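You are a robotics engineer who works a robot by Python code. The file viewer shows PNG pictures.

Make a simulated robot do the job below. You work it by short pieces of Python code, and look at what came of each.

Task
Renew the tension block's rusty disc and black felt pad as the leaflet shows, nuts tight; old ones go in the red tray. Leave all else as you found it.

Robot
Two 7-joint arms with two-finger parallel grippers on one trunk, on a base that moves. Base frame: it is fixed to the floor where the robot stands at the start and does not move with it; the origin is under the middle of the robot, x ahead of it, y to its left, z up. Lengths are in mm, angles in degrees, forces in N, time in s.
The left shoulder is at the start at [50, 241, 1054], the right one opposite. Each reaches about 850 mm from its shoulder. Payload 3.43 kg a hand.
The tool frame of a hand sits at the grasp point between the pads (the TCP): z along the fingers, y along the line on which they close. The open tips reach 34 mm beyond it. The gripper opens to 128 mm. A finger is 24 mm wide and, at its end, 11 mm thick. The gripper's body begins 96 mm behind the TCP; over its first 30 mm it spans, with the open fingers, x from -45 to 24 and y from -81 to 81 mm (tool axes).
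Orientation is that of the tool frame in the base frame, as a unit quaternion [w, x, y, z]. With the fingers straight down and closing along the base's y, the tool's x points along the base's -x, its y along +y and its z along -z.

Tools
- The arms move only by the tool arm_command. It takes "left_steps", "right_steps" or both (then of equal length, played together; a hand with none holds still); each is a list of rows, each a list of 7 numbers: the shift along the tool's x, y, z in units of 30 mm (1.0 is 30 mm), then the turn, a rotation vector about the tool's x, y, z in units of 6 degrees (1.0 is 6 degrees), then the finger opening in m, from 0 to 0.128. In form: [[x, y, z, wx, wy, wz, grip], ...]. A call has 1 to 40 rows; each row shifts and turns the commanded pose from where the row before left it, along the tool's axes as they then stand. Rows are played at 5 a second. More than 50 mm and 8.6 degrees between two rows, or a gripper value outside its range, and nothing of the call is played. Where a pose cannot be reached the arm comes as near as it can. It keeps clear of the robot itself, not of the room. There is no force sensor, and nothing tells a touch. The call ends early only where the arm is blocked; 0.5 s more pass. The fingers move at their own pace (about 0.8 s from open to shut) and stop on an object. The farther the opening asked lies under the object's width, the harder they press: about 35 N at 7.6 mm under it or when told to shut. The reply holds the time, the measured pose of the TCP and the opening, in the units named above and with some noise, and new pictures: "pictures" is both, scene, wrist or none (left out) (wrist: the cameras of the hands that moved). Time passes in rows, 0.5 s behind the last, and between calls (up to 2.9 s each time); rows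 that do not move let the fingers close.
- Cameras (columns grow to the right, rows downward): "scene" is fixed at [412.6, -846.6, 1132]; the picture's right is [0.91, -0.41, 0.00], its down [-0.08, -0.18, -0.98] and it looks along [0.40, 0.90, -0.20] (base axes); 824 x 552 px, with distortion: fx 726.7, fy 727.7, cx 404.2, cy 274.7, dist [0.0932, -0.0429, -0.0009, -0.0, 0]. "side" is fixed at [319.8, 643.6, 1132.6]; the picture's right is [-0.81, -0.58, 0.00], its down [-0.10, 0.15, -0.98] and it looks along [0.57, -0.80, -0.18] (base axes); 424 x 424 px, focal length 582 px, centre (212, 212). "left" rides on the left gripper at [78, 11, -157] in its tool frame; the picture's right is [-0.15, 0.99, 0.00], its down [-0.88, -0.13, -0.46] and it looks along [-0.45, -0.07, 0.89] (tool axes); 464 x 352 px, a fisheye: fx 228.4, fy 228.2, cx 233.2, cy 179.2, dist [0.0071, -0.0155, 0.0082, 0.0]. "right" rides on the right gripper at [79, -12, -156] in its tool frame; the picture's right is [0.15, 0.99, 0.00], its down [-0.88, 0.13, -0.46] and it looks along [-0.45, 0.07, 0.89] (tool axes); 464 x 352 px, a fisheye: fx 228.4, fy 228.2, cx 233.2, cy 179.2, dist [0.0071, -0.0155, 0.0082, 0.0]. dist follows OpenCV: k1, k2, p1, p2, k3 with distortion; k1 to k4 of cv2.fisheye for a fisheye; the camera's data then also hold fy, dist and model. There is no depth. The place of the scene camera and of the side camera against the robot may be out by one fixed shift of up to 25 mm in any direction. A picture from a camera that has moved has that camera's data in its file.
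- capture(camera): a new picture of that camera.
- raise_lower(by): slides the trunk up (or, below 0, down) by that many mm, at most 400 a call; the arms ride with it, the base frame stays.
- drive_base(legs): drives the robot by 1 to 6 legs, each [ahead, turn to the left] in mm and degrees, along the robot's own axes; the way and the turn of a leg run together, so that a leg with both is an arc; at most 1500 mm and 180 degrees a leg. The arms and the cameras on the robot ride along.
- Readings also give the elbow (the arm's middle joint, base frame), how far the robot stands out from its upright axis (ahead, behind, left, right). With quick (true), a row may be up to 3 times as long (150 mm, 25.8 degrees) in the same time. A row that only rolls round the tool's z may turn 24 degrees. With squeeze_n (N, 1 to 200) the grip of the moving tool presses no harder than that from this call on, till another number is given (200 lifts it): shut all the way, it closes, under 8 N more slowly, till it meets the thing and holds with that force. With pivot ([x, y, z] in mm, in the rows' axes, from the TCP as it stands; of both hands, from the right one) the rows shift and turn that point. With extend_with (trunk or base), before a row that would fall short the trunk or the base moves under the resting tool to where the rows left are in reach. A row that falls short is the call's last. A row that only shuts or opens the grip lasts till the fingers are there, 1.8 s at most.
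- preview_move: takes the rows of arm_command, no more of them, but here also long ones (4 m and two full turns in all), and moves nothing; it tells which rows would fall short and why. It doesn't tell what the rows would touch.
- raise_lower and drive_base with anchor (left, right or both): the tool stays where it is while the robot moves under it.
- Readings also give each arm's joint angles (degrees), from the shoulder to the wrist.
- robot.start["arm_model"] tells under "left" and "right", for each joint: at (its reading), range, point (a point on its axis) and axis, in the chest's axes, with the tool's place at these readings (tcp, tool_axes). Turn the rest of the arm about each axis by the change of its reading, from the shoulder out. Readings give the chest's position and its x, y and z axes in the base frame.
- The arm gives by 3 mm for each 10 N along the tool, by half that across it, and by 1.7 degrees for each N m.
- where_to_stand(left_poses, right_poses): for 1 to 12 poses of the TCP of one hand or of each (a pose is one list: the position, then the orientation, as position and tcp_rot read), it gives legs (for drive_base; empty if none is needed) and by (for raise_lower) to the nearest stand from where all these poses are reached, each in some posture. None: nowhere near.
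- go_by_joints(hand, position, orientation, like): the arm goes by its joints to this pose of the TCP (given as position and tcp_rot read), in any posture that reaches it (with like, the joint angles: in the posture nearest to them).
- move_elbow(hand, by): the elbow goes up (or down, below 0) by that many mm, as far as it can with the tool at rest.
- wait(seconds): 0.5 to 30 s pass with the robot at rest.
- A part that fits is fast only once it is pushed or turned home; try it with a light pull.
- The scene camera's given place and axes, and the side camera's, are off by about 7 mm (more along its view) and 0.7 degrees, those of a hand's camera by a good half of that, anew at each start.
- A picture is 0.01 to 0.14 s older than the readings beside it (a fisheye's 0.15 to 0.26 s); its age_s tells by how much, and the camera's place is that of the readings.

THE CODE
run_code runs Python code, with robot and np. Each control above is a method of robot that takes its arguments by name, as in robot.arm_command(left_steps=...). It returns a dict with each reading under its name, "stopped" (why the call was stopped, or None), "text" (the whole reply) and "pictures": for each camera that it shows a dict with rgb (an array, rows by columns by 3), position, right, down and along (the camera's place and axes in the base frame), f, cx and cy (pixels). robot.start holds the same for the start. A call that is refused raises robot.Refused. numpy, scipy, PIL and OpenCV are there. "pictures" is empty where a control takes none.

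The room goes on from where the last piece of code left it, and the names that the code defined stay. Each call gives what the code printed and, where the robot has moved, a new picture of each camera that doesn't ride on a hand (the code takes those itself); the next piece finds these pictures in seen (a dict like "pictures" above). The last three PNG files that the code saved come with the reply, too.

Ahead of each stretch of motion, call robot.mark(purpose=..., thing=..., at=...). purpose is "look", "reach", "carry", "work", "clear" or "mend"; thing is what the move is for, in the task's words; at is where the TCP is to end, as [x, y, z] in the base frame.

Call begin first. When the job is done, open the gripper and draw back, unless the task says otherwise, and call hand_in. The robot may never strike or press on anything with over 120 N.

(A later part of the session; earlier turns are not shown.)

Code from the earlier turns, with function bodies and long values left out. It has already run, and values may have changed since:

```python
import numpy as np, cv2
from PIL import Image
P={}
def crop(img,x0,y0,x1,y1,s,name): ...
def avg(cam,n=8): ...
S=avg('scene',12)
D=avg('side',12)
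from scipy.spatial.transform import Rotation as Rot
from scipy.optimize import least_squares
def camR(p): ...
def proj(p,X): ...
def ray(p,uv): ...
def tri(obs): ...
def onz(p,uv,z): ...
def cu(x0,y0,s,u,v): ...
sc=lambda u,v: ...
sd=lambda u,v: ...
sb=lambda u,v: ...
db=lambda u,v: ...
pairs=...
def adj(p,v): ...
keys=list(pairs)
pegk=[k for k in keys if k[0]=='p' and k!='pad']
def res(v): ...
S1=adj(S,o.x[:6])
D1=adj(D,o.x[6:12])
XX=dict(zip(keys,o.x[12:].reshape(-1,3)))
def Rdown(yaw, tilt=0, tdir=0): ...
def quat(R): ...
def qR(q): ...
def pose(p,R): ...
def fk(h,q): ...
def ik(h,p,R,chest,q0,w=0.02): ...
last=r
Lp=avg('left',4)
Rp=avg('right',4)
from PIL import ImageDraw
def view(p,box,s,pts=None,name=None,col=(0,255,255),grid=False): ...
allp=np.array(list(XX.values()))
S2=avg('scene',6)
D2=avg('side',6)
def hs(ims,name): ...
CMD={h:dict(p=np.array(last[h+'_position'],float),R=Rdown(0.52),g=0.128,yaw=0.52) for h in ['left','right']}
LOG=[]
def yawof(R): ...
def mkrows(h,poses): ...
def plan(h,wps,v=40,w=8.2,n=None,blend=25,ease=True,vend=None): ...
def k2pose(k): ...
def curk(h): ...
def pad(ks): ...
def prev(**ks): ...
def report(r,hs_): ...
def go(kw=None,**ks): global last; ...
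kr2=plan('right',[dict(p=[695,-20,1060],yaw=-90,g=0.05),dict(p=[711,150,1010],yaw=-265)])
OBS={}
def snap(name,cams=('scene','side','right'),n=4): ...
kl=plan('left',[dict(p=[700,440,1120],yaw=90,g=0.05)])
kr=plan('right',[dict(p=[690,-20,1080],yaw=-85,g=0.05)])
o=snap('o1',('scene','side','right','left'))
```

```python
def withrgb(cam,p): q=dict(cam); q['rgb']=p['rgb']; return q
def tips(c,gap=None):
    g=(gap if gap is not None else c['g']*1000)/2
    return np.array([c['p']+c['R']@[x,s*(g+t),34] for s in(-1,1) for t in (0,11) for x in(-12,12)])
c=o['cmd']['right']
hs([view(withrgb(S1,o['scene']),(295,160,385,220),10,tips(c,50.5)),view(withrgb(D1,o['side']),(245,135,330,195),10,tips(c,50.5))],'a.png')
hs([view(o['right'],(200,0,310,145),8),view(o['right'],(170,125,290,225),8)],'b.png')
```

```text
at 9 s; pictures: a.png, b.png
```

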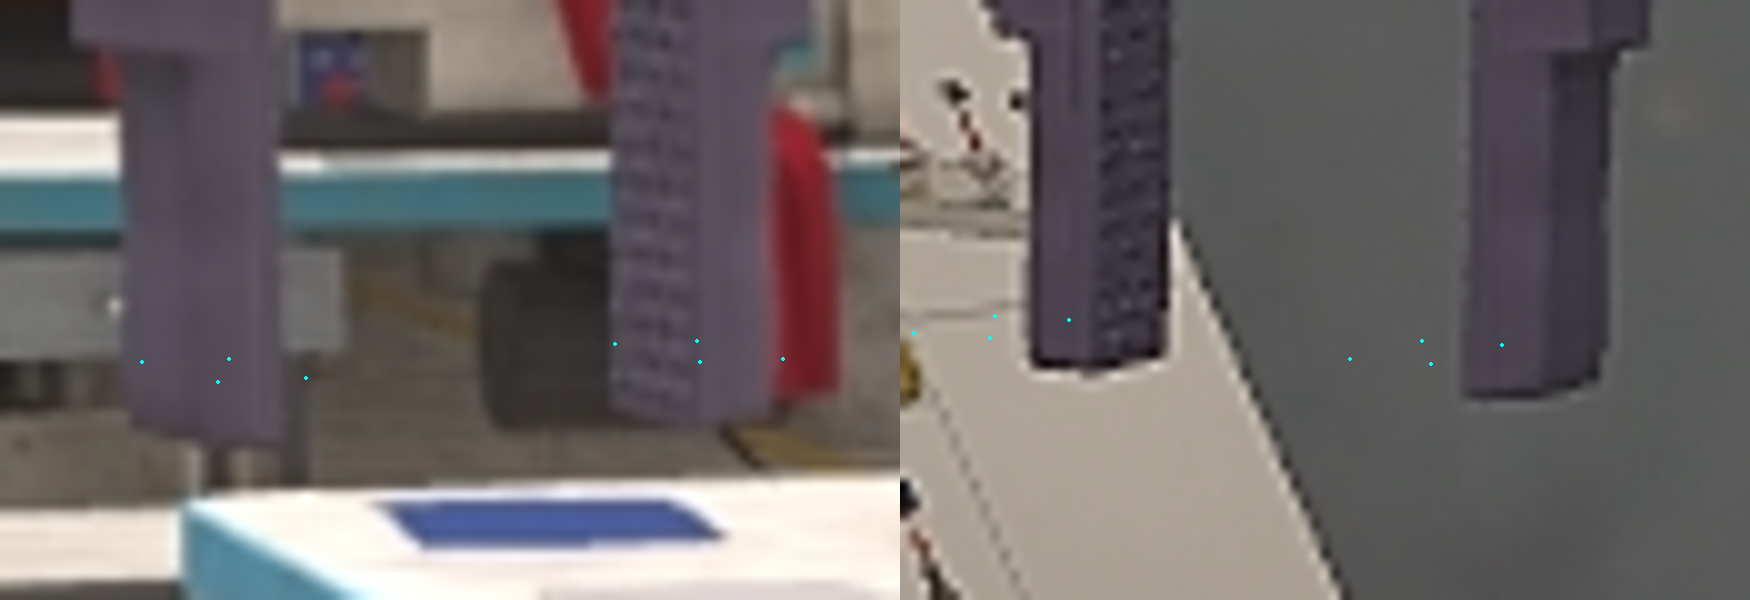

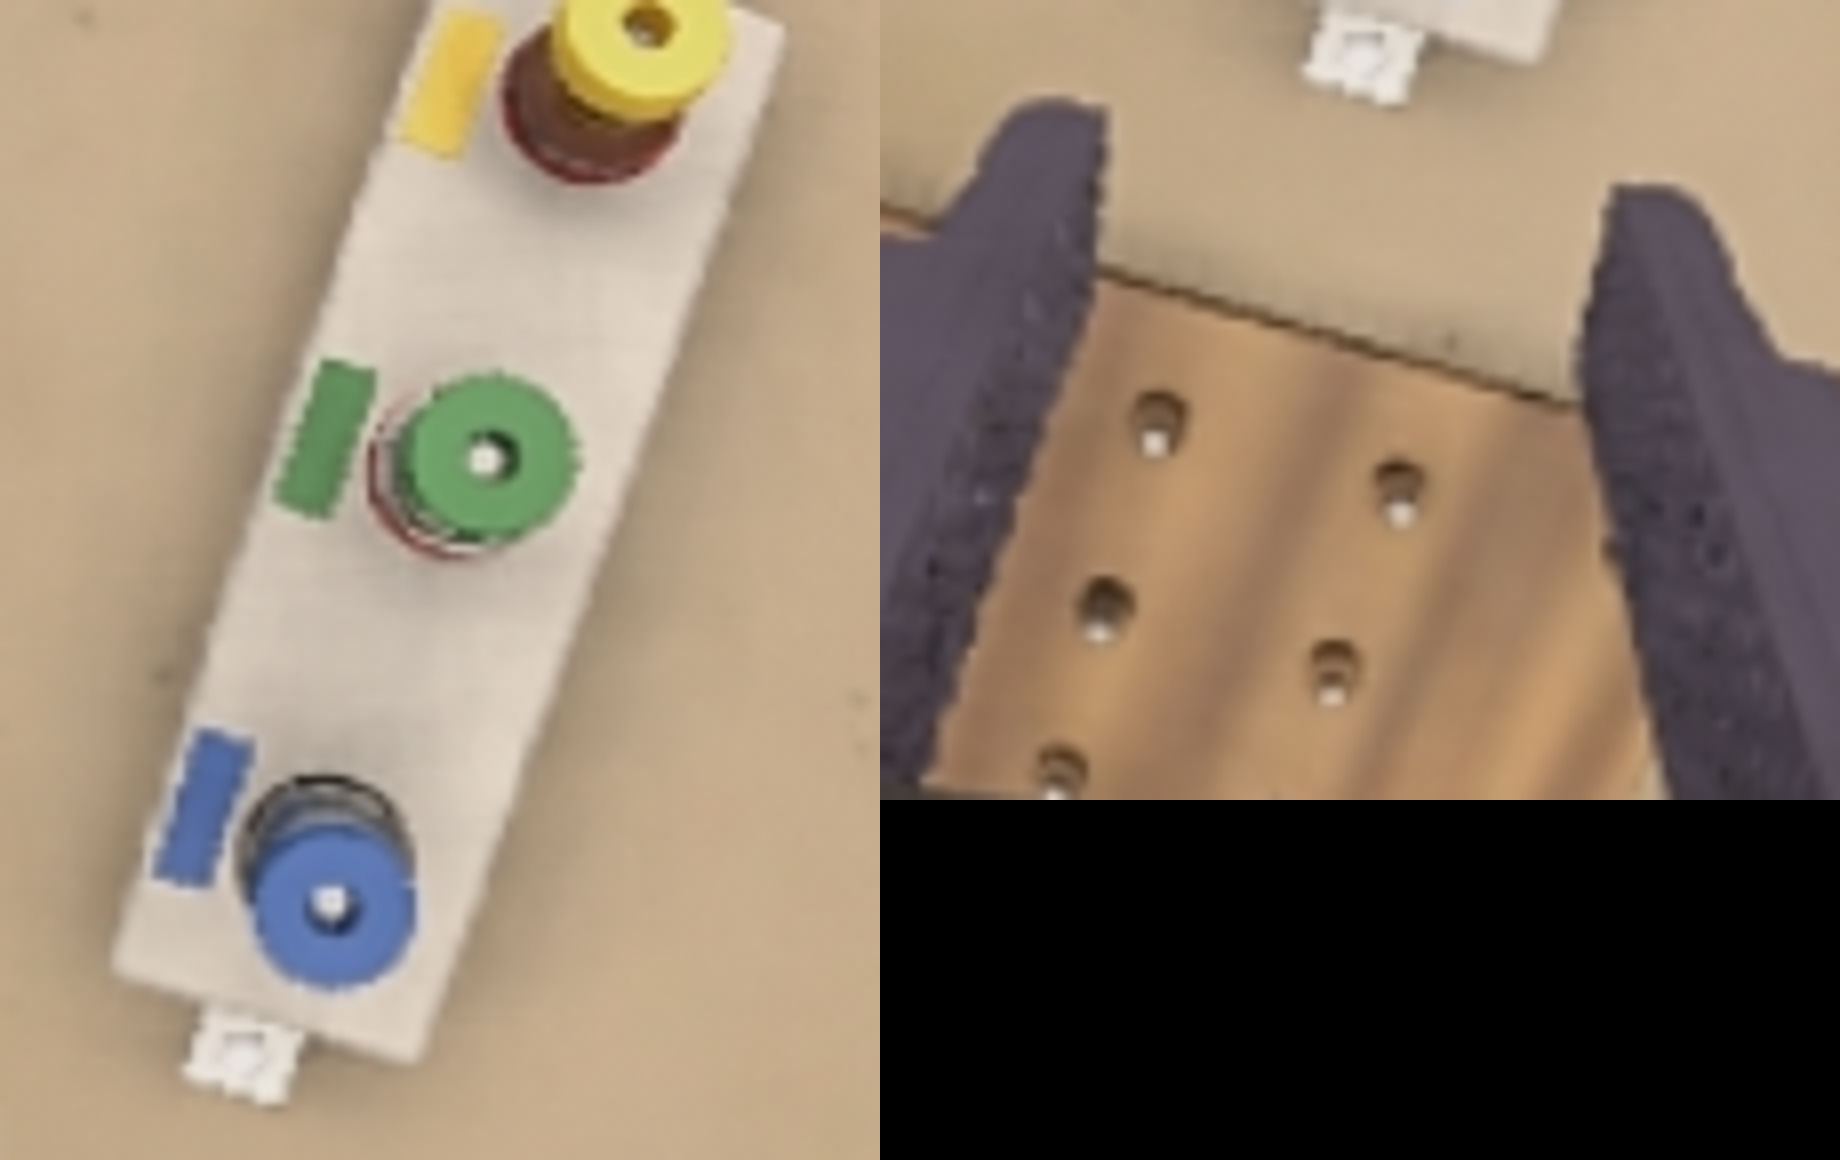

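```python
c=OBS['o1']['cmd']['right']; T=c['p']+c['R']@[0,0,34]
us=proj(S1,T)[0]+[-1.3,6.2]; ud=proj(D1,T)[0]+[10.8,3.8]
X,e=tri([(S1,us),(D1,ud)]); print('shift',T-X,e)
# nominal hand camera mounts
def mount(h):
    p=P[h]; R=Rdown(0); M=camR(p)@R
    return dict(t=np.array([79.,-12,-156]) if h=='right' else np.array([78.,11,-157]),M=M)
MT={h:mount(h) for h in ['left','right']}
def handcam(h,c,v=np.zeros(6),img=None):
    q=dict(P[h]); M=MT[h]['M']@Rot.from_rotvec(np.radians(v[3:6])).as_matrix().T@c['R'].T
    q['right'],q['down'],q['along']=M; q['position']=c['p']+c['R']@(MT[h]['t']+v[:3])
    if img is not None:q['rgb']=img['rgb']
    return q
a0=lambda u,v:cu(100,40,6,u,v); a1=lambda u,v:cu(200,0,8,u,v); a2=lambda u,v:cu(170,125,8,u-880,v); l0=lambda u,v:cu(0,95,7,u,v)
HO=[('right','o0',dict(p00=a0(798,257),p01=a0(654,226),p03=a0(378,179),p10=a0(762,406),p11=a0(623,376),p12=a0(484,349),p13=a0(352,326),p14=a0(227,308),p15=a0(108,294),
 p20=a0(730,548),p21=a0(593,519),p22=a0(461,494),p23=a0(331,472),p24=a0(209,450),p25=a0(95,433),p32=a0(438,631),pad=a0(370,511),s2=a0(68,585),bnut=a0(1160,600),gnut=a0(1357,655),ynut=a0(1525,708),blab=a0(1137,489),glab=a0(1314,541),ylab=a0(1470,592))),
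('right','o1',dict(ynut=a1(648,22),gnut=a1(493,457),bnut=a1(334,909),ylab=a1(453,85),glab=a1(327,439),blab=a1(205,808),p10=a2(1154,443),p20=a2(1402,512),p11=a2(1099,627),p21=a2(1333,692))),
('left','o0',dict(ynut=l0(1329,390),gnut=l0(1025,418),bnut=l0(764,449),ylab=l0(1362,220),glab=l0(1093,249),blab=l0(854,283),pad=l0(315,575),s1=l0(304,699),s2=l0(194,707),p00=l0(465,188),p10=l0(505,353),p20=l0(550,510)))]
TIPO=[('o1','right',us,ud)]
def bundle(v0=None,verbose=True):
    n=len(keys)
    def un(v): return v[:3],v[3:9],v[9:15],dict(right=v[15:21],left=v[21:27]),v[27:27+3*n].reshape(-1,3),v[27+3*n:].reshape(-1,6)
    pk=sorted({(h,nm) for h,nm,_ in HO}|{(h,nm) for nm,h,_,_ in TIPO})
    def pz(h,nm,dp):
        c=OBS[nm]['cmd'][h]; d=dp[pk.index((h,nm))]; return dict(p=c['p']+d[:3],R=Rot.from_rotvec(np.radians(d[3:])).as_matrix()@c['R'])
    def res(v,show=False):
        sh,a,b,hv,X,dp=un(v); s=adj(S,a+np.r_[sh,0,0,0]);d=adj(D,b+np.r_[sh,0,0,0])
        r=[((proj(s,X)-np.array([pairs[k][0] for k in keys]))/.3).ravel(),((proj(d,X)-np.array([pairs[k][1] for k in keys]))/.3).ravel()]
        r+=[sh/15,a[:3]/5,a[3:]/.45,b[:3]/5,b[3:]/.45]+[np.r_[x[:3]/2.5,x[3:]/.3] for x in hv.values()]+[(dp[:,:3]/.5).ravel(),(dp[:,3:]/.1).ravel()]
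        for grp in (pegk,['ynut','gnut','bnut'],['ylab','glab','blab']):
            z=np.array([X[keys.index(k),2] for k in grp]); r.append((z-z.mean())/.1)
        for h,nm,ob in HO:
            cam=handcam(h,pz(h,nm,dp),hv[h]); e=proj(cam,X[[keys.index(k) for k in ob]])-np.array(list(ob.values())); r.append(e.ravel()/.3)
            if show: print(h,nm,'rms',np.sqrt((e**2).mean()).round(2),'max',np.abs(e).max().round(2),dp[pk.index((h,nm))].round(2))
        for nm,h,u1,u2 in TIPO:
            c=pz(h,nm,dp);T=c['p']+c['R']@[0,0,34]; e=np.r_[proj(s,T)[0]-u1,proj(d,T)[0]-u2]; r.append(e/.5)
            if show: print('tip',nm,h,e.round(2))
        if show: print('fixed rms',np.sqrt(np.mean(r[0]**2))*.3,np.sqrt(np.mean(r[1]**2))*.3)
        return np.concatenate(r)
    o=least_squares(res,np.r_[np.zeros(27),np.array([XX[k] for k in keys]).ravel(),np.zeros(6*len(pk))])
    res(o.x,True); sh,a,b,hv,X,dp=un(o.x)
    print('shift',sh.round(1),'scene',a.round(2),'side',b.round(2),{h:x.round(2) for h,x in hv.items()},'cost',o.cost)
    return adj(S,a+np.r_[sh,0,0,0]),adj(D,b+np.r_[sh,0,0,0]),hv,dict(zip(keys,X))
SC,DC,HV,W=bundle()
for k in ['ynut','gnut','bnut','ylab','p00','p10','p20','p25','pad','bc']: print(k,W[k].round(1))
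```

```text
shift [ 7.2013453  16.17150305  5.76927613] [array([-0.1,  0.3]), array([-0.1, -0.2])]
right o0 rms 0.17 max 0.46 [-0.18  0.24  0.12 -0.    0.04  0.03]
right o1 rms 0.18 max 0.39 [ 0.07 -0.42 -0.11 -0.02  0.01 -0.  ]
left o0 rms 0.23 max 0.56 [ 0.09  0.17 -0.02  0.04  0.03 -0.01]
tip o1 right [-0.1   0.27 -0.06 -0.33]
fixed rms 0.10705022384107091 0.12429800599438845
shift [ 7.7 14.   5.1] scene [ 0.6   1.36  2.28 -0.64 -0.38  0.66] side [ 0.26  0.2  -1.72  0.31  0.01 -0.18] {'right': array([-6.14,  6.08, -0.64, -0.09, -0.05, -0.34]), 'left': array([-2.39,  4.1 ,  0.4 , -0.51,  0.18,  0.01])} cost 41.81378637669898
ynut [713.  158.8 937.6]
gnut [707.4  79.2 937.6]
bnut [ 7.020e+02 -2.000e-01  9.375e+02]
ylab [688.  160.  865.1]
p00 [ 612.4 -143.3  863.7]
p10 [ 671.7 -147.7  863.8]
p20 [ 731.  -151.9  863.7]
p25 [ 712.7 -424.5  863.7]
pad [ 735.3 -298.7  859.2]
bc [ 585.  -113.1  847.4]
at 9 s; pictures: none, as the robot has not moved
```

```python
robot.mark(purpose='reach',thing='yellow nut',at=[713,159,995])
kr=plan('right',[dict(p=[713,158.8,995],yaw=-270,g=0.046)],w=8.5)
go(right=kr)
o=snap('o2')
def three(o,X,pts=None,half=45,s=7,name='a.png',h='right',hh=None):
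    ims=[]
    cams=[withrgb(SC,o['scene']),withrgb(DC,o['side'])]
    if h in o: cams.append(handcam(h,o['cmd'][h],HV[h],o[h]))
    boxes=[]
    for cam in cams:
        u,v=np.round(proj(cam,X)[0]).astype(int); b=(u-half,v-(hh or half),u+half,v+(hh or half)); boxes.append(b[:2]); ims.append(view(cam,b,s,pts))
    hs(ims,name); o['boxes']=(boxes,s,2*half*s); return [tuple(int(x) for x in b) for b in boxes]
c=o['cmd']['right']
print(three(o,W['ynut']+[0,0,10],np.vstack([tips(c),W['ynut']])))
view(handcam('right',c,HV['right'],o['right']),(100,0,380,240),5,np.vstack([tips(c),list(W.values())]),'b.png')
```

```text
R cmd [713.  158.8 995. ] yaw -270.0 | meas-cmd [-0.7 -0.8 -0.5] rot [-0.24  0.24 -0.  ] gap 46.8 q [124, -14, -126, 70, -40, 68, 153] chest z 1174.8
[(271, 212), (145, 228), (182, 104)]
at 14 s; pictures: scene, side, a.png, b.png
```

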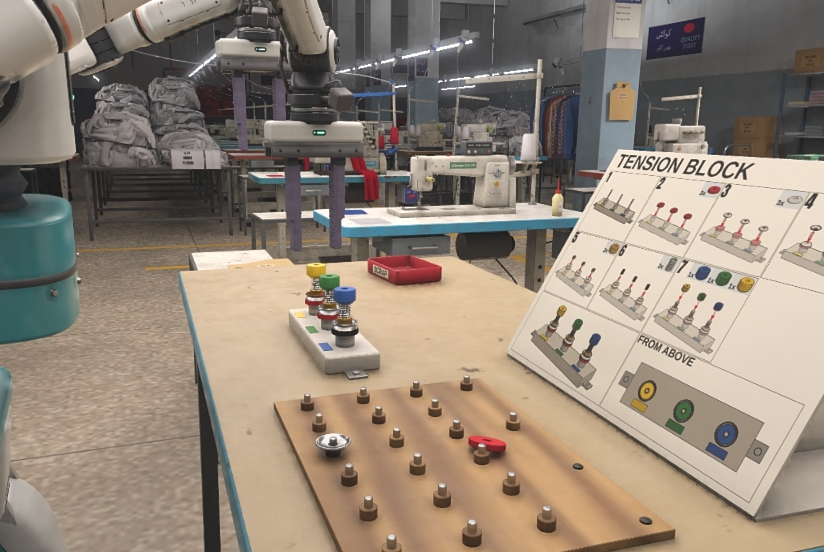

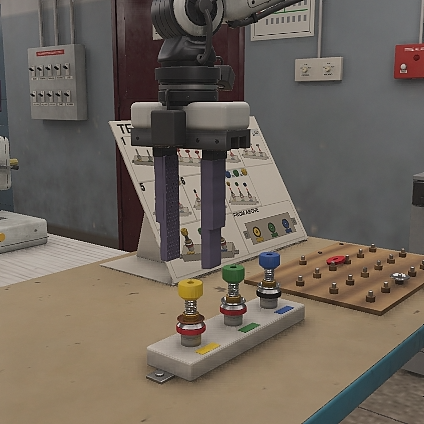

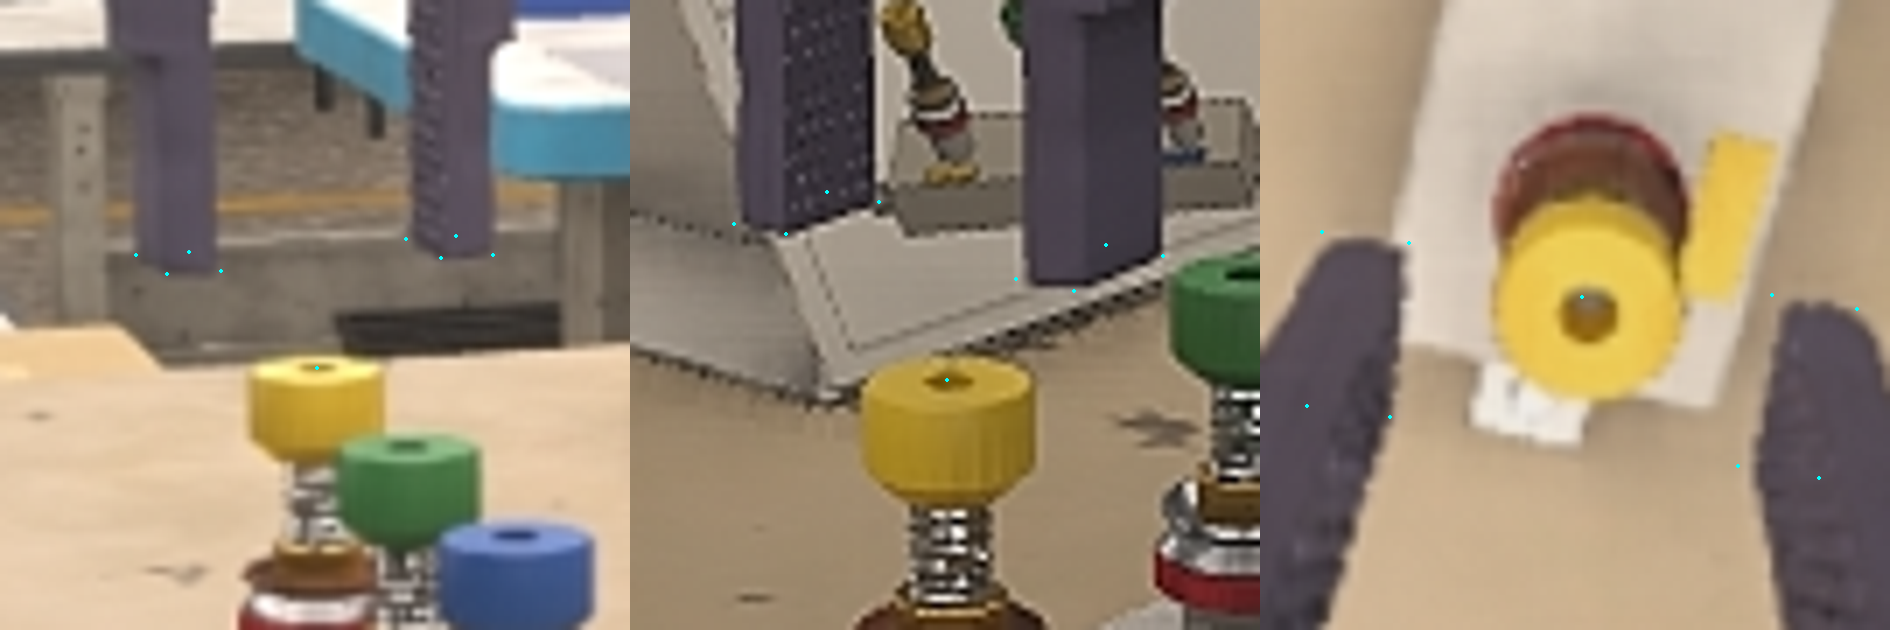

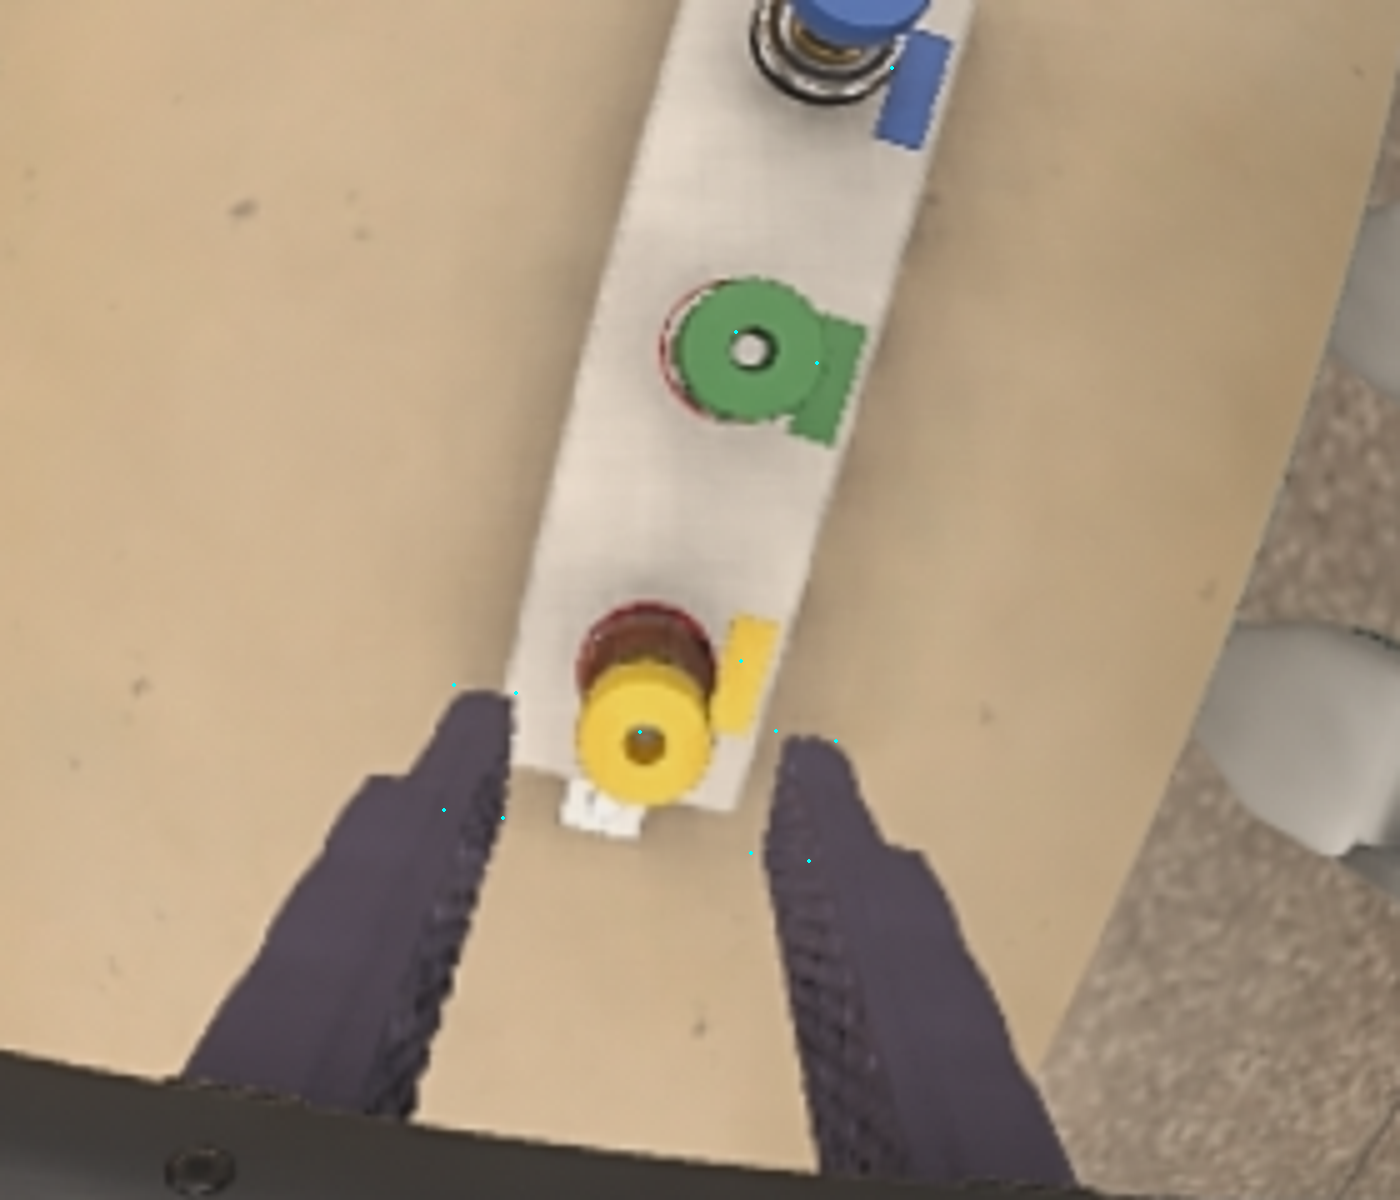

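```python
b2=lambda u,v:cu(100,0,5,u,v)
HO.append(('right','o2',dict(ynut=cu(182,104,7,1588-1260,314),gnut=b2(753,349),ylab=b2(745,676),blab=b2(913,90))))
c=OBS['o2']['cmd']['right']; T=c['p']+c['R']@[0,0,34]
TIPO.append(('o2','right',proj(SC,T)[0]+[0.1,0.0],proj(DC,T)[0]+[0.3,0.0]))
SC,DC,HV,W=bundle()
for k in ['ynut','gnut','bnut','ylab','p00','p10','p20','p25','pad','bc']: print(k,W[k].round(1))
def circ(cx,r,z,n=48,a0=0,a1=360):
    a=np.radians(np.linspace(a0,a1,n,endpoint=False)); return np.c_[cx[0]+r*np.cos(a),cx[1]+r*np.sin(a),np.full(n,z)]
def unroll(cam,X,zr,half=25,s=14,ticks=True):
    """picture resampled on the upright plane through X that faces the camera; s px per mm"""
    d=np.array(X)[:2]-cam['position'][:2]; d/=np.linalg.norm(d); e=np.array([d[1],-d[0],0])
    us=np.arange(-half*s,half*s+1)/s; zs=zr[1]-np.arange(0,int((zr[1]-zr[0])*s)+1)/s
    U,Z=np.meshgrid(us,zs); Q=np.c_[X[0]+U.ravel()*e[0],X[1]+U.ravel()*e[1],Z.ravel()]
    uv=proj(cam,Q).astype(np.float32); im=cv2.remap(cam['rgb'],uv[:,0].reshape(U.shape),uv[:,1].reshape(U.shape),cv2.INTER_CUBIC)
    im=Image.fromarray(im); dr=ImageDraw.Draw(im)
    if ticks:
        for z in range(int(np.ceil(zr[0])),int(zr[1])+1):
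            y=(zr[1]-z)*s; L=16 if z%5==0 else 6
            dr.line([0,y,L,y],fill=(0,255,255)); dr.line([im.width-L,y,im.width,y],fill=(0,255,255))
            if z%5==0: dr.text((18,y-5),str(z),fill=(0,0,255))
        for u in range(-half,half+1):
            x=(u+half)*s; L=16 if u%5==0 else 6; dr.line([x,0,x,L],fill=(0,255,255)); dr.line([x,im.height-L,x,im.height],fill=(0,255,255))
        for y in range(0,im.height,12): dr.point([half*s,y],fill=(0,255,255)); dr.point([half*s,y+1],fill=(0,255,255))
    return im
Sx=withrgb(SC,S);Dx=withrgb(DC,D)
hs([unroll(Dx,W['ynut'],(860,945),22),unroll(Sx,W['bnut'],(860,945),22),unroll(Dx,W['bnut'],(860,945),22)],'a.png')
W['p02']=(W['p01']+W['p03'])/2
hs([unroll(Sx,W['p02'],(840,872),22,18),unroll(Sx,W['p10'],(840,872),22,18)],'b.png')
```

```text
right o0 rms 0.19 max 0.46 [-0.07  0.68  0.24  0.12  0.01 -0.14]
right o1 rms 0.26 max 0.72 [-0.16 -0.6  -0.08 -0.04  0.   -0.19]
left o0 rms 0.25 max 0.57 [ 0.06  0.22  0.03  0.04  0.03 -0.02]
right o2 rms 0.54 max 1.02 [ 0.16 -0.32 -0.2  -0.06 -0.11  0.38]
tip o1 right [ 0.69  0.35 -0.22 -0.32]
tip o2 right [ 0.99  0.18 -0.16 -0.36]
fixed rms 0.11162805369506086 0.15268282114269763
shift [ 6.1 15.   5.8] scene [ 0.65 -0.7   2.   -0.62 -0.28  0.64] side [ 0.03  2.37 -1.36  0.33  0.05 -0.2 ] {'right': array([-5.39,  4.65, -1.74, -0.12,  0.07, -0.55]), 'left': array([-1.46,  5.48, -0.76, -0.56,  0.23,  0.03])} cost 80.54951307345151
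ynut [712.3 160.1 937.4]
gnut [706.1  80.2 937.4]
bnut [7.009e+02 7.000e-01 9.373e+02]
ylab [686.9 161.7 864.8]
p00 [ 610.9 -142.8  863.3]
p10 [ 670.4 -147.2  863.3]
p20 [ 729.9 -151.4  863.3]
p25 [ 711.4 -424.7  863.3]
pad [ 734.1 -298.6  858.6]
bc [ 583.5 -112.4  847.1]
at 14 s; pictures: a.png, b.png
```

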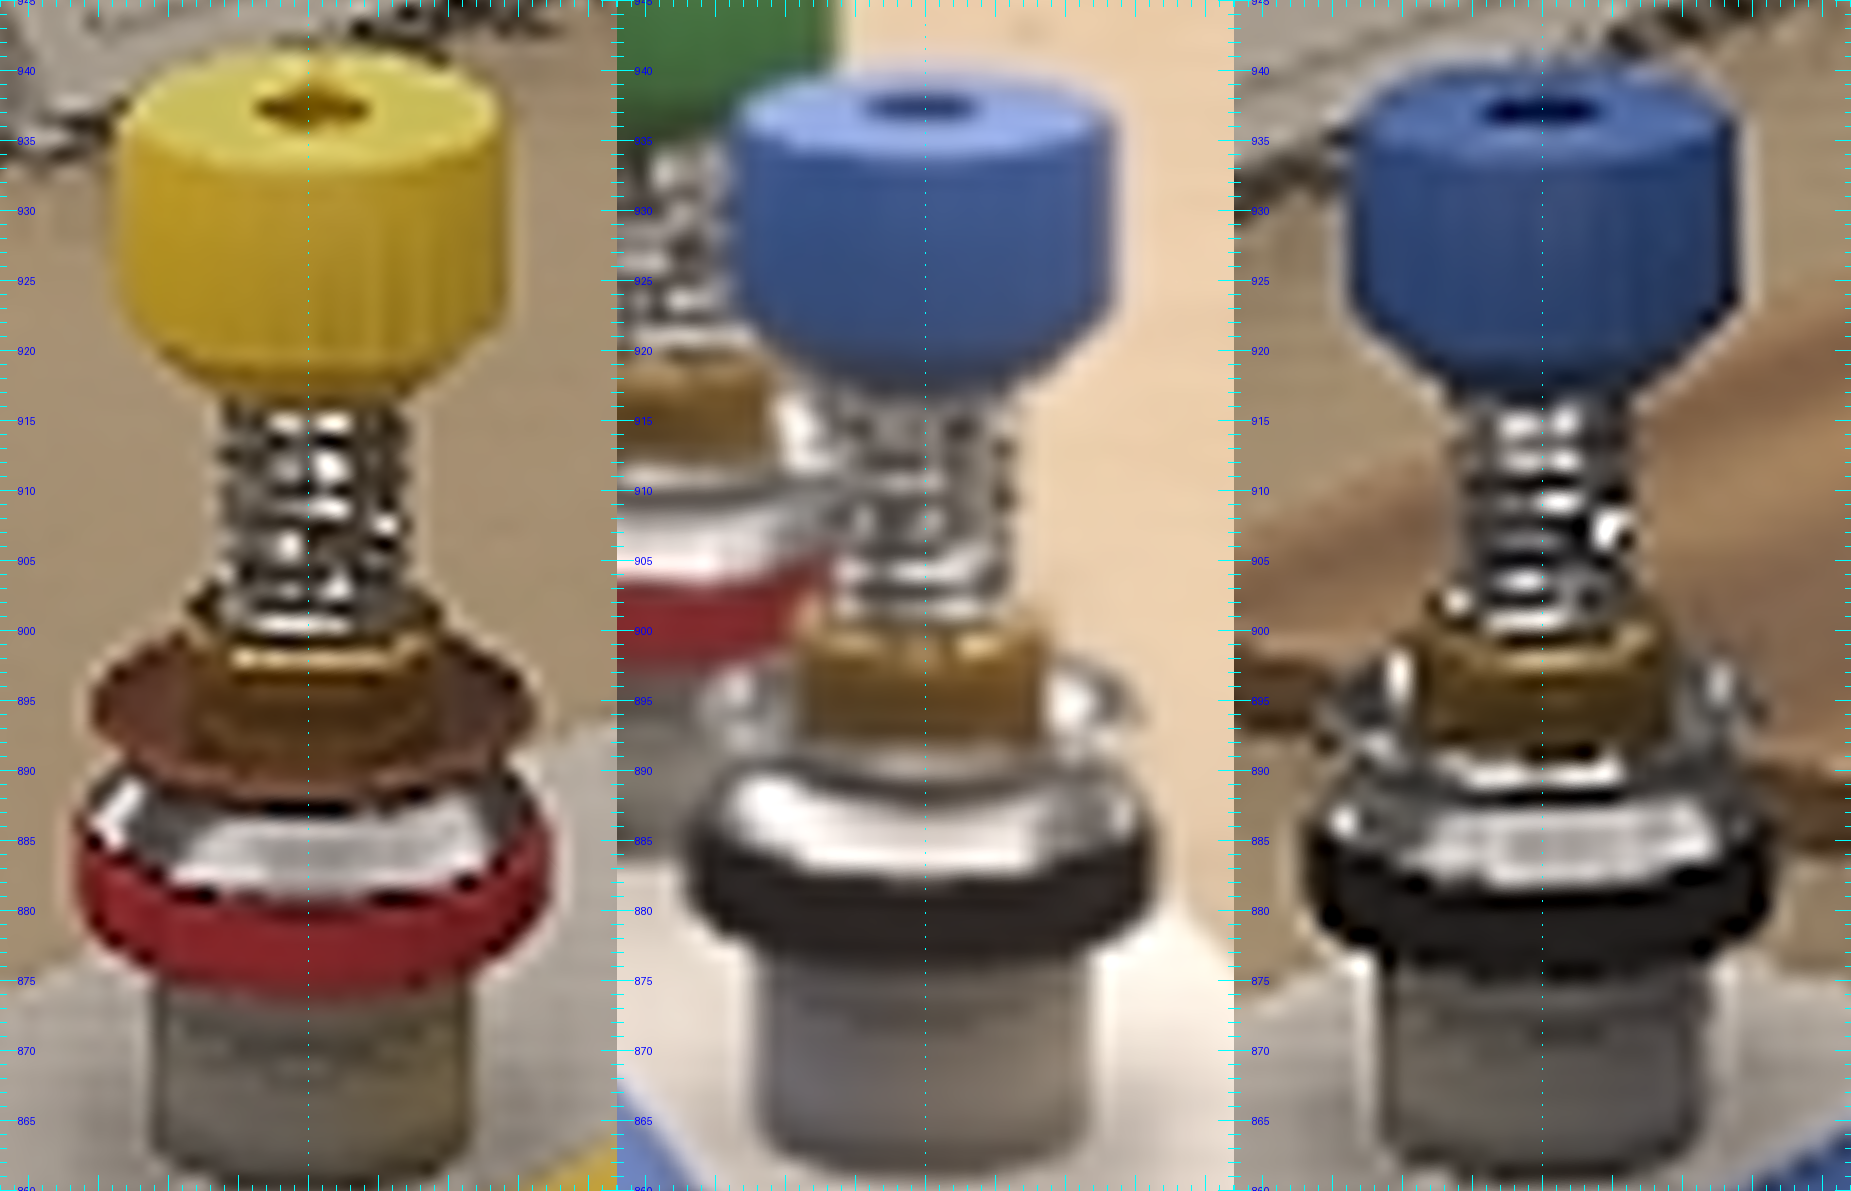

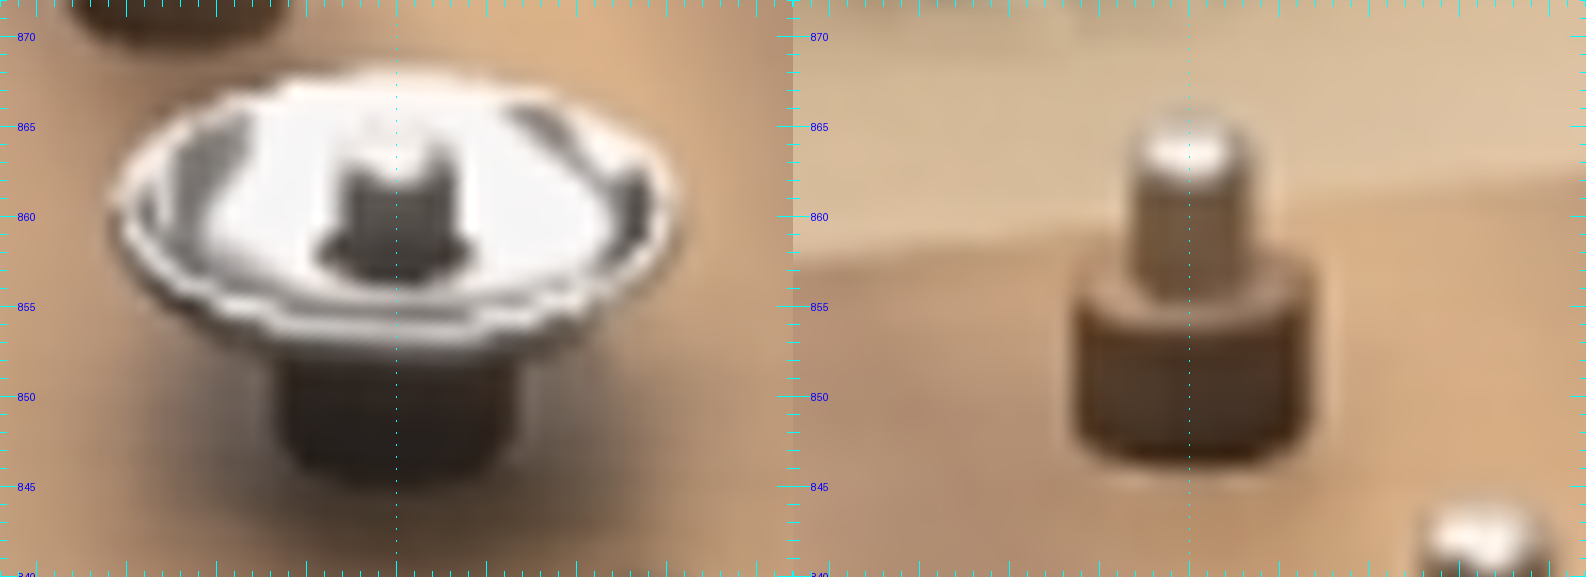

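```python
def grip(h,g,**kw):
    k=curk(h);k[6]=g; return go(kw,**{h:k[None]})
def rollk(h,dyaw,step=22):
    k=curk(h); a=abs(dyaw); N=1
    def prof(N):
        w=np.ones(N)
        if N>=4: w[0]=.4;w[-1]=.4
        return w
    while prof(N).sum()*step<a-1e-6:N+=1
    t=np.cumsum(prof(N))/prof(N).sum(); K=np.tile(k,(N,1)); K[:,3]+=t*dyaw; return K
_mk=mkrows
def mkrows(h,poses):
    return [[0.0 if abs(x)<1e-7 else x for x in r] for r in _mk(h,poses)]
YP=np.array([712.7,159.7])
robot.mark(purpose='reach',thing='yellow nut',at=[712.7,159.7,958])
go(right=plan('right',[dict(p=[*YP,958],g=0.040)],v=15))
o=snap('y_n0')
robot.mark(purpose='work',thing='yellow nut',at=[712.7,159.7,958])
grip('right',0.0)
o1=snap('y_n1')
go(right=rollk('right',180,18))
o2=snap('y_n2')
def fx(o,X,zr,half=30,s=10): return [unroll(withrgb(SC,o['scene']),X,zr,half,s),unroll(withrgb(DC,o['side']),X,zr,half,s)]
def hv(o,h='right',half=40,s=7,pts=None,cz=34):
    cam=handcam(h,o['cmd'][h],HV[h],o[h]); c=o['cmd'][h]; u,v=np.round(proj(handcam(h,c),c['p']+c['R']@[0,0,cz])[0]).astype(int)
    if h=='right': u,v=228,160
    return view(cam,(u-half,v-half,u+half,v+half),s,pts)
hs([fx(q,W['ynut'],(895,955))[1] for q in (o,o1,o2)],'a.png')
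hs([fx(q,W['ynut'],(895,955))[0] for q in (o,o1,o2)],'b.png')
hs([hv(q,pts=[[*YP,937.4]]) for q in (o,o1,o2)],'c.png')
```

```text
R cmd [712.7 159.7 958. ] yaw -270.0 | meas-cmd [-1.9 -1.  -2.5] rot [-0.24  0.24 -0.  ] gap 40.8 q [119, -14, -126, 71, -45, 65, 156] chest z 1174.1
R cmd [712.7 159.7 958. ] yaw -270.0 | meas-cmd [-2.1 -1.1 -2.7] rot [0.16 0.   0.16] gap 26.9 q [119, -14, -126, 71, -45, 65, 156] chest z 1174.1
R cmd [712.7 159.7 958. ] yaw -90.0 | meas-cmd [-1.3  1.4 -2.3] rot [-0.08 -0.08  0.49] gap 26.9 q [105, -7, -106, 71, -70, 79, -16] chest z 1172.1
at 19 s; pictures: scene, side, a.png, b.png, c.png
```

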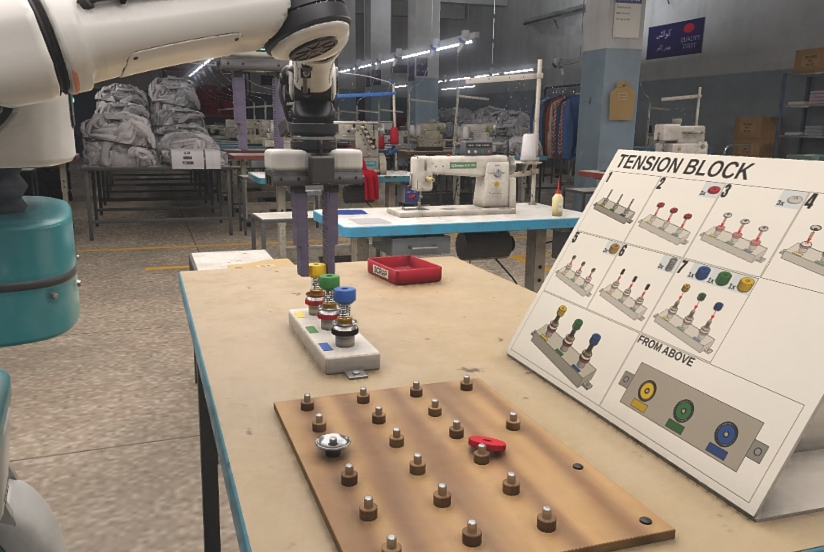

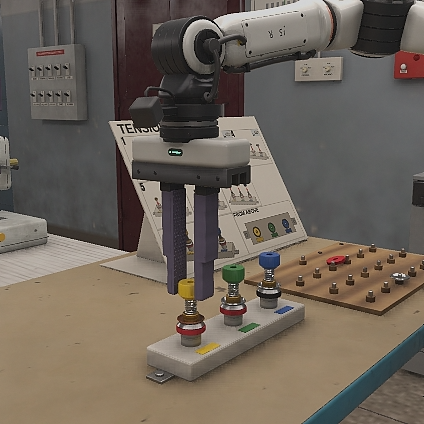

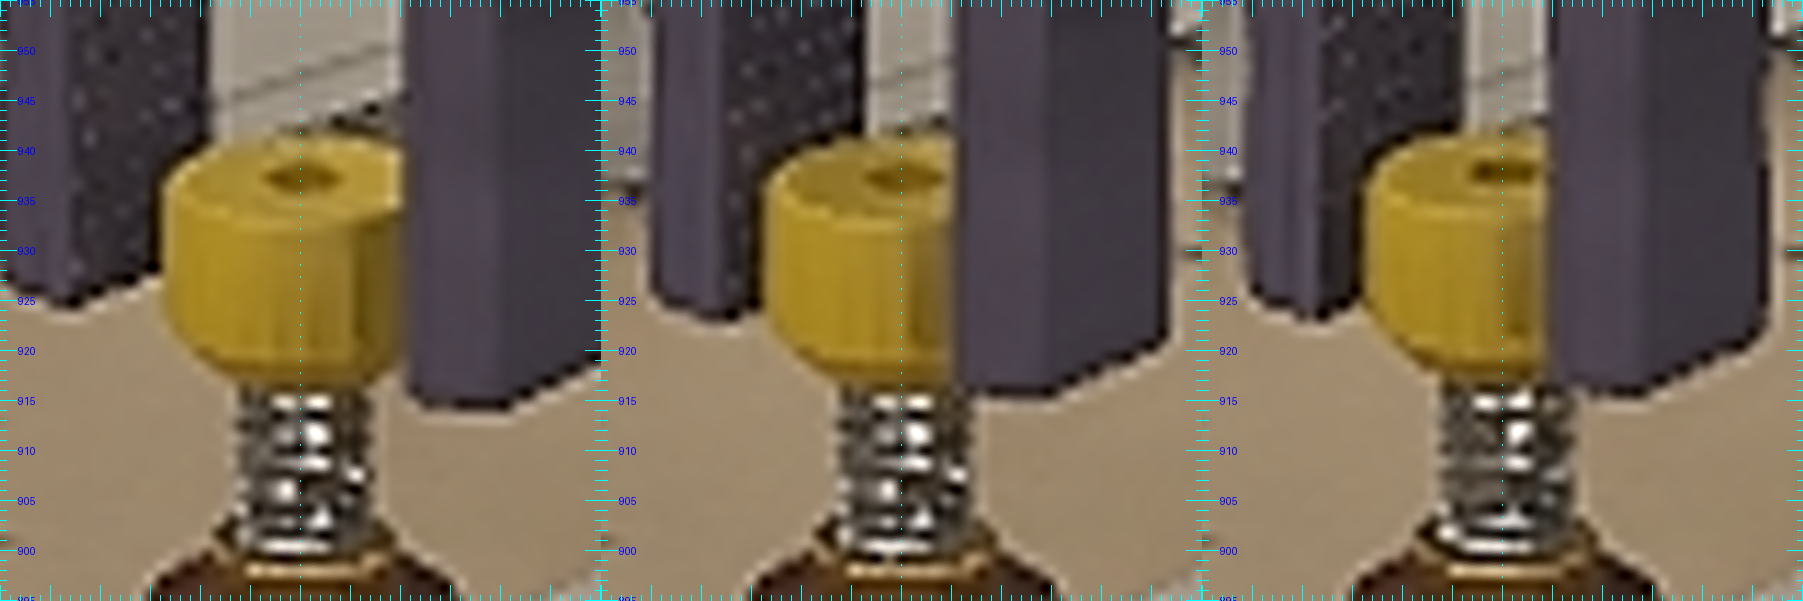

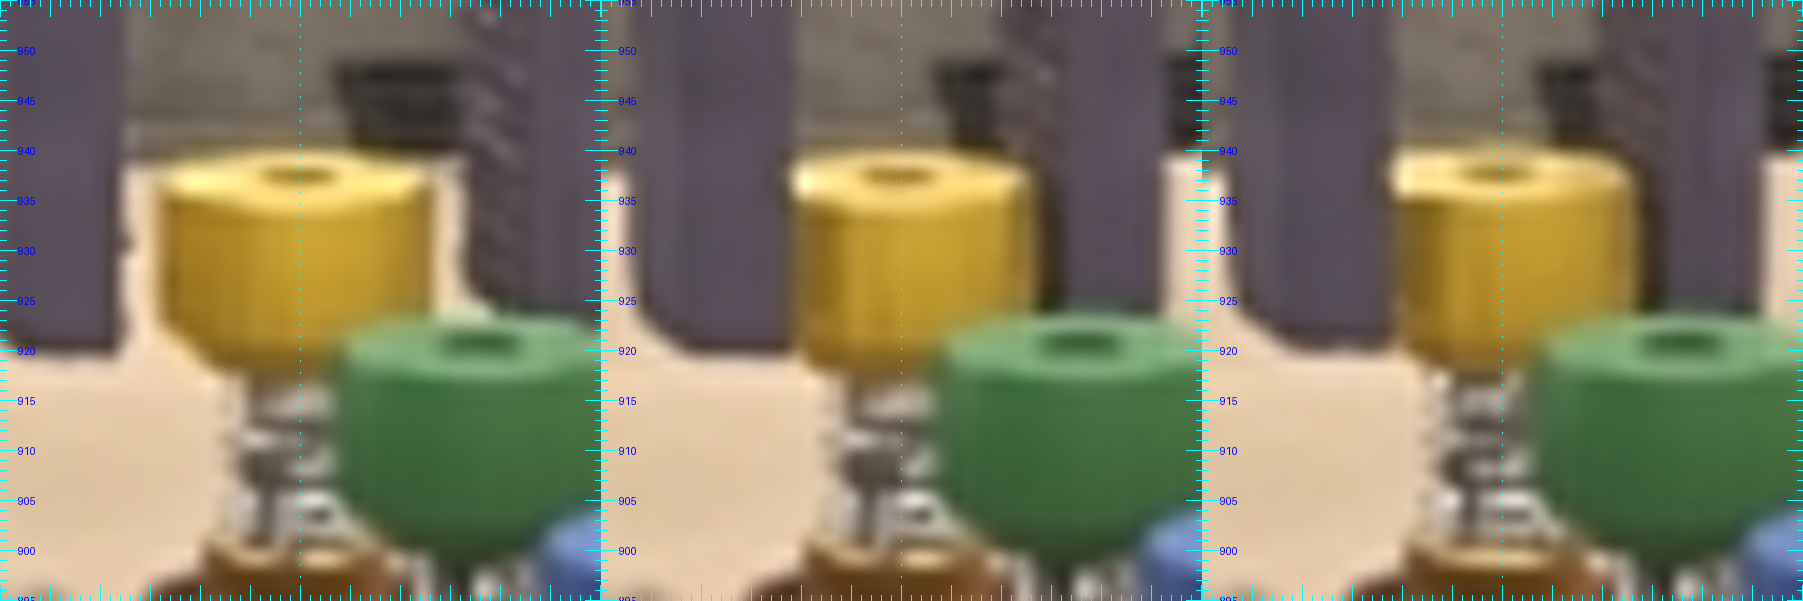

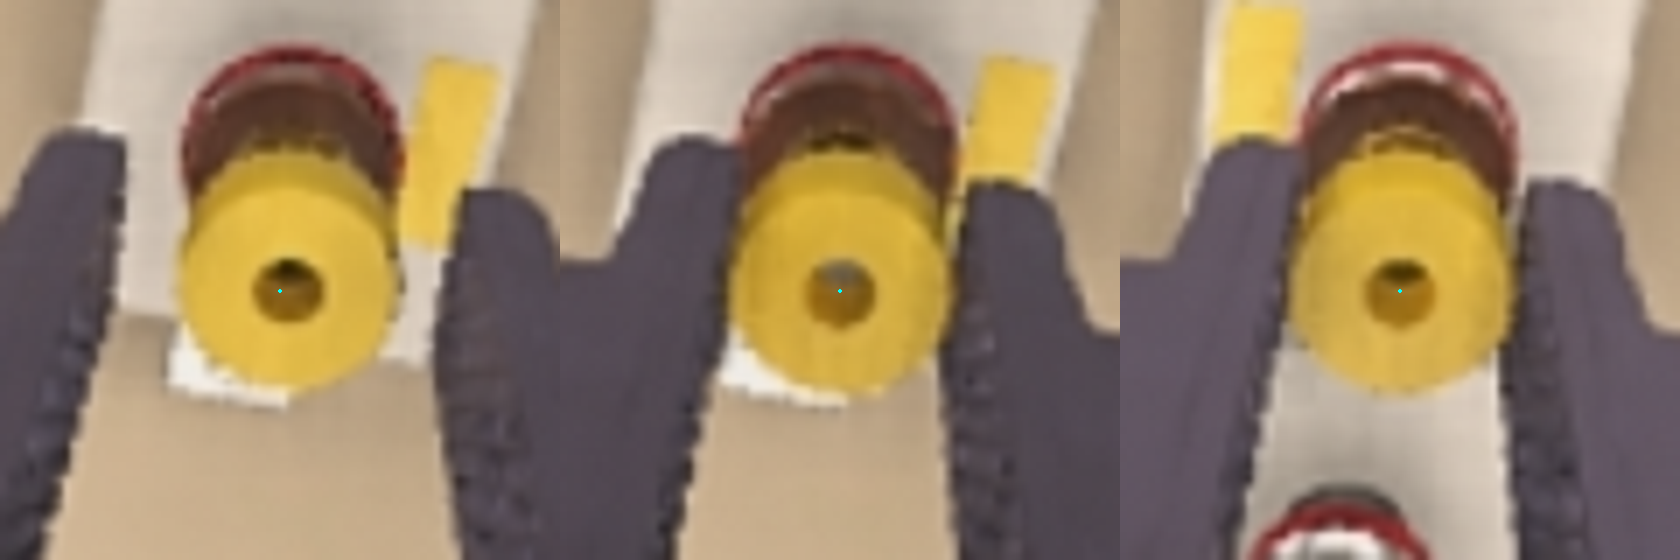

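```python
def setg(K,g): K=K.copy();K[:,6]=g; return K
def gk(h,g): k=curk(h);k[6]=g; return k[None]
def seq(h,*fns):
    """chain planners without moving"""
    save=dict(CMD[h]); out=[]
    for f in fns:
        K=f(); out.append(K); p,R,g=k2pose(K[-1]); CMD[h]=dict(p=p,R=R,g=g,yaw=K[-1][3],tv=K[-1][4:6].copy())
    CMD[h]=save; return np.vstack(out)
R_='right'
def stroke(y0,y1,dz=0,gopen=0.036):
    # let go, wind back to y0, grip, turn to y1
    def opn():
        k=gk(R_,gopen); return k
    def lift():
        k=curk(R_)[None].copy(); k[0,2]+=dz; return k
    f=[opn]+([lift] if abs(dz)>0 else [])+[lambda:rollk(R_,y0-CMD[R_]['yaw'],23.5),lambda:gk(R_,0.0),lambda:rollk(R_,y1-y0,22)]
    return seq(R_,*f)
robot.mark(purpose='work',thing='yellow nut',at=[712.7,159.7,961])
go(right=rollk(R_,145,22)); oa=snap('y_n3')
go(right=stroke(-265,55,2.0)); ob=snap('y_n4')
hs([fx(q,W['ynut'],(895,955))[1] for q in (o2,oa,ob)],'a.png')
hs([fx(q,W['ynut'],(895,955))[0] for q in (o2,oa,ob)],'b.png')
hs([hv(q,pts=[[*YP,937.4]]) for q in (o2,oa,ob)],'c.png')
```

```text
R cmd [712.7 159.7 958. ] yaw 55.0 | meas-cmd [-0.9  0.4 -0.6] rot [0.   0.   0.03] gap 26.9 q [98, -6, -97, 71, -80, 86, -159] chest z 1174.9
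R cmd [712.7 159.7 960. ] yaw 55.0 | meas-cmd [-1.2  0.6  0.1] rot [ 0.21 -0.15  0.03] gap 26.2 q [97, -6, -96, 71, -81, 86, -158] chest z 1175.4
at 30 s; pictures: scene, side, a.png, b.png, c.png
```

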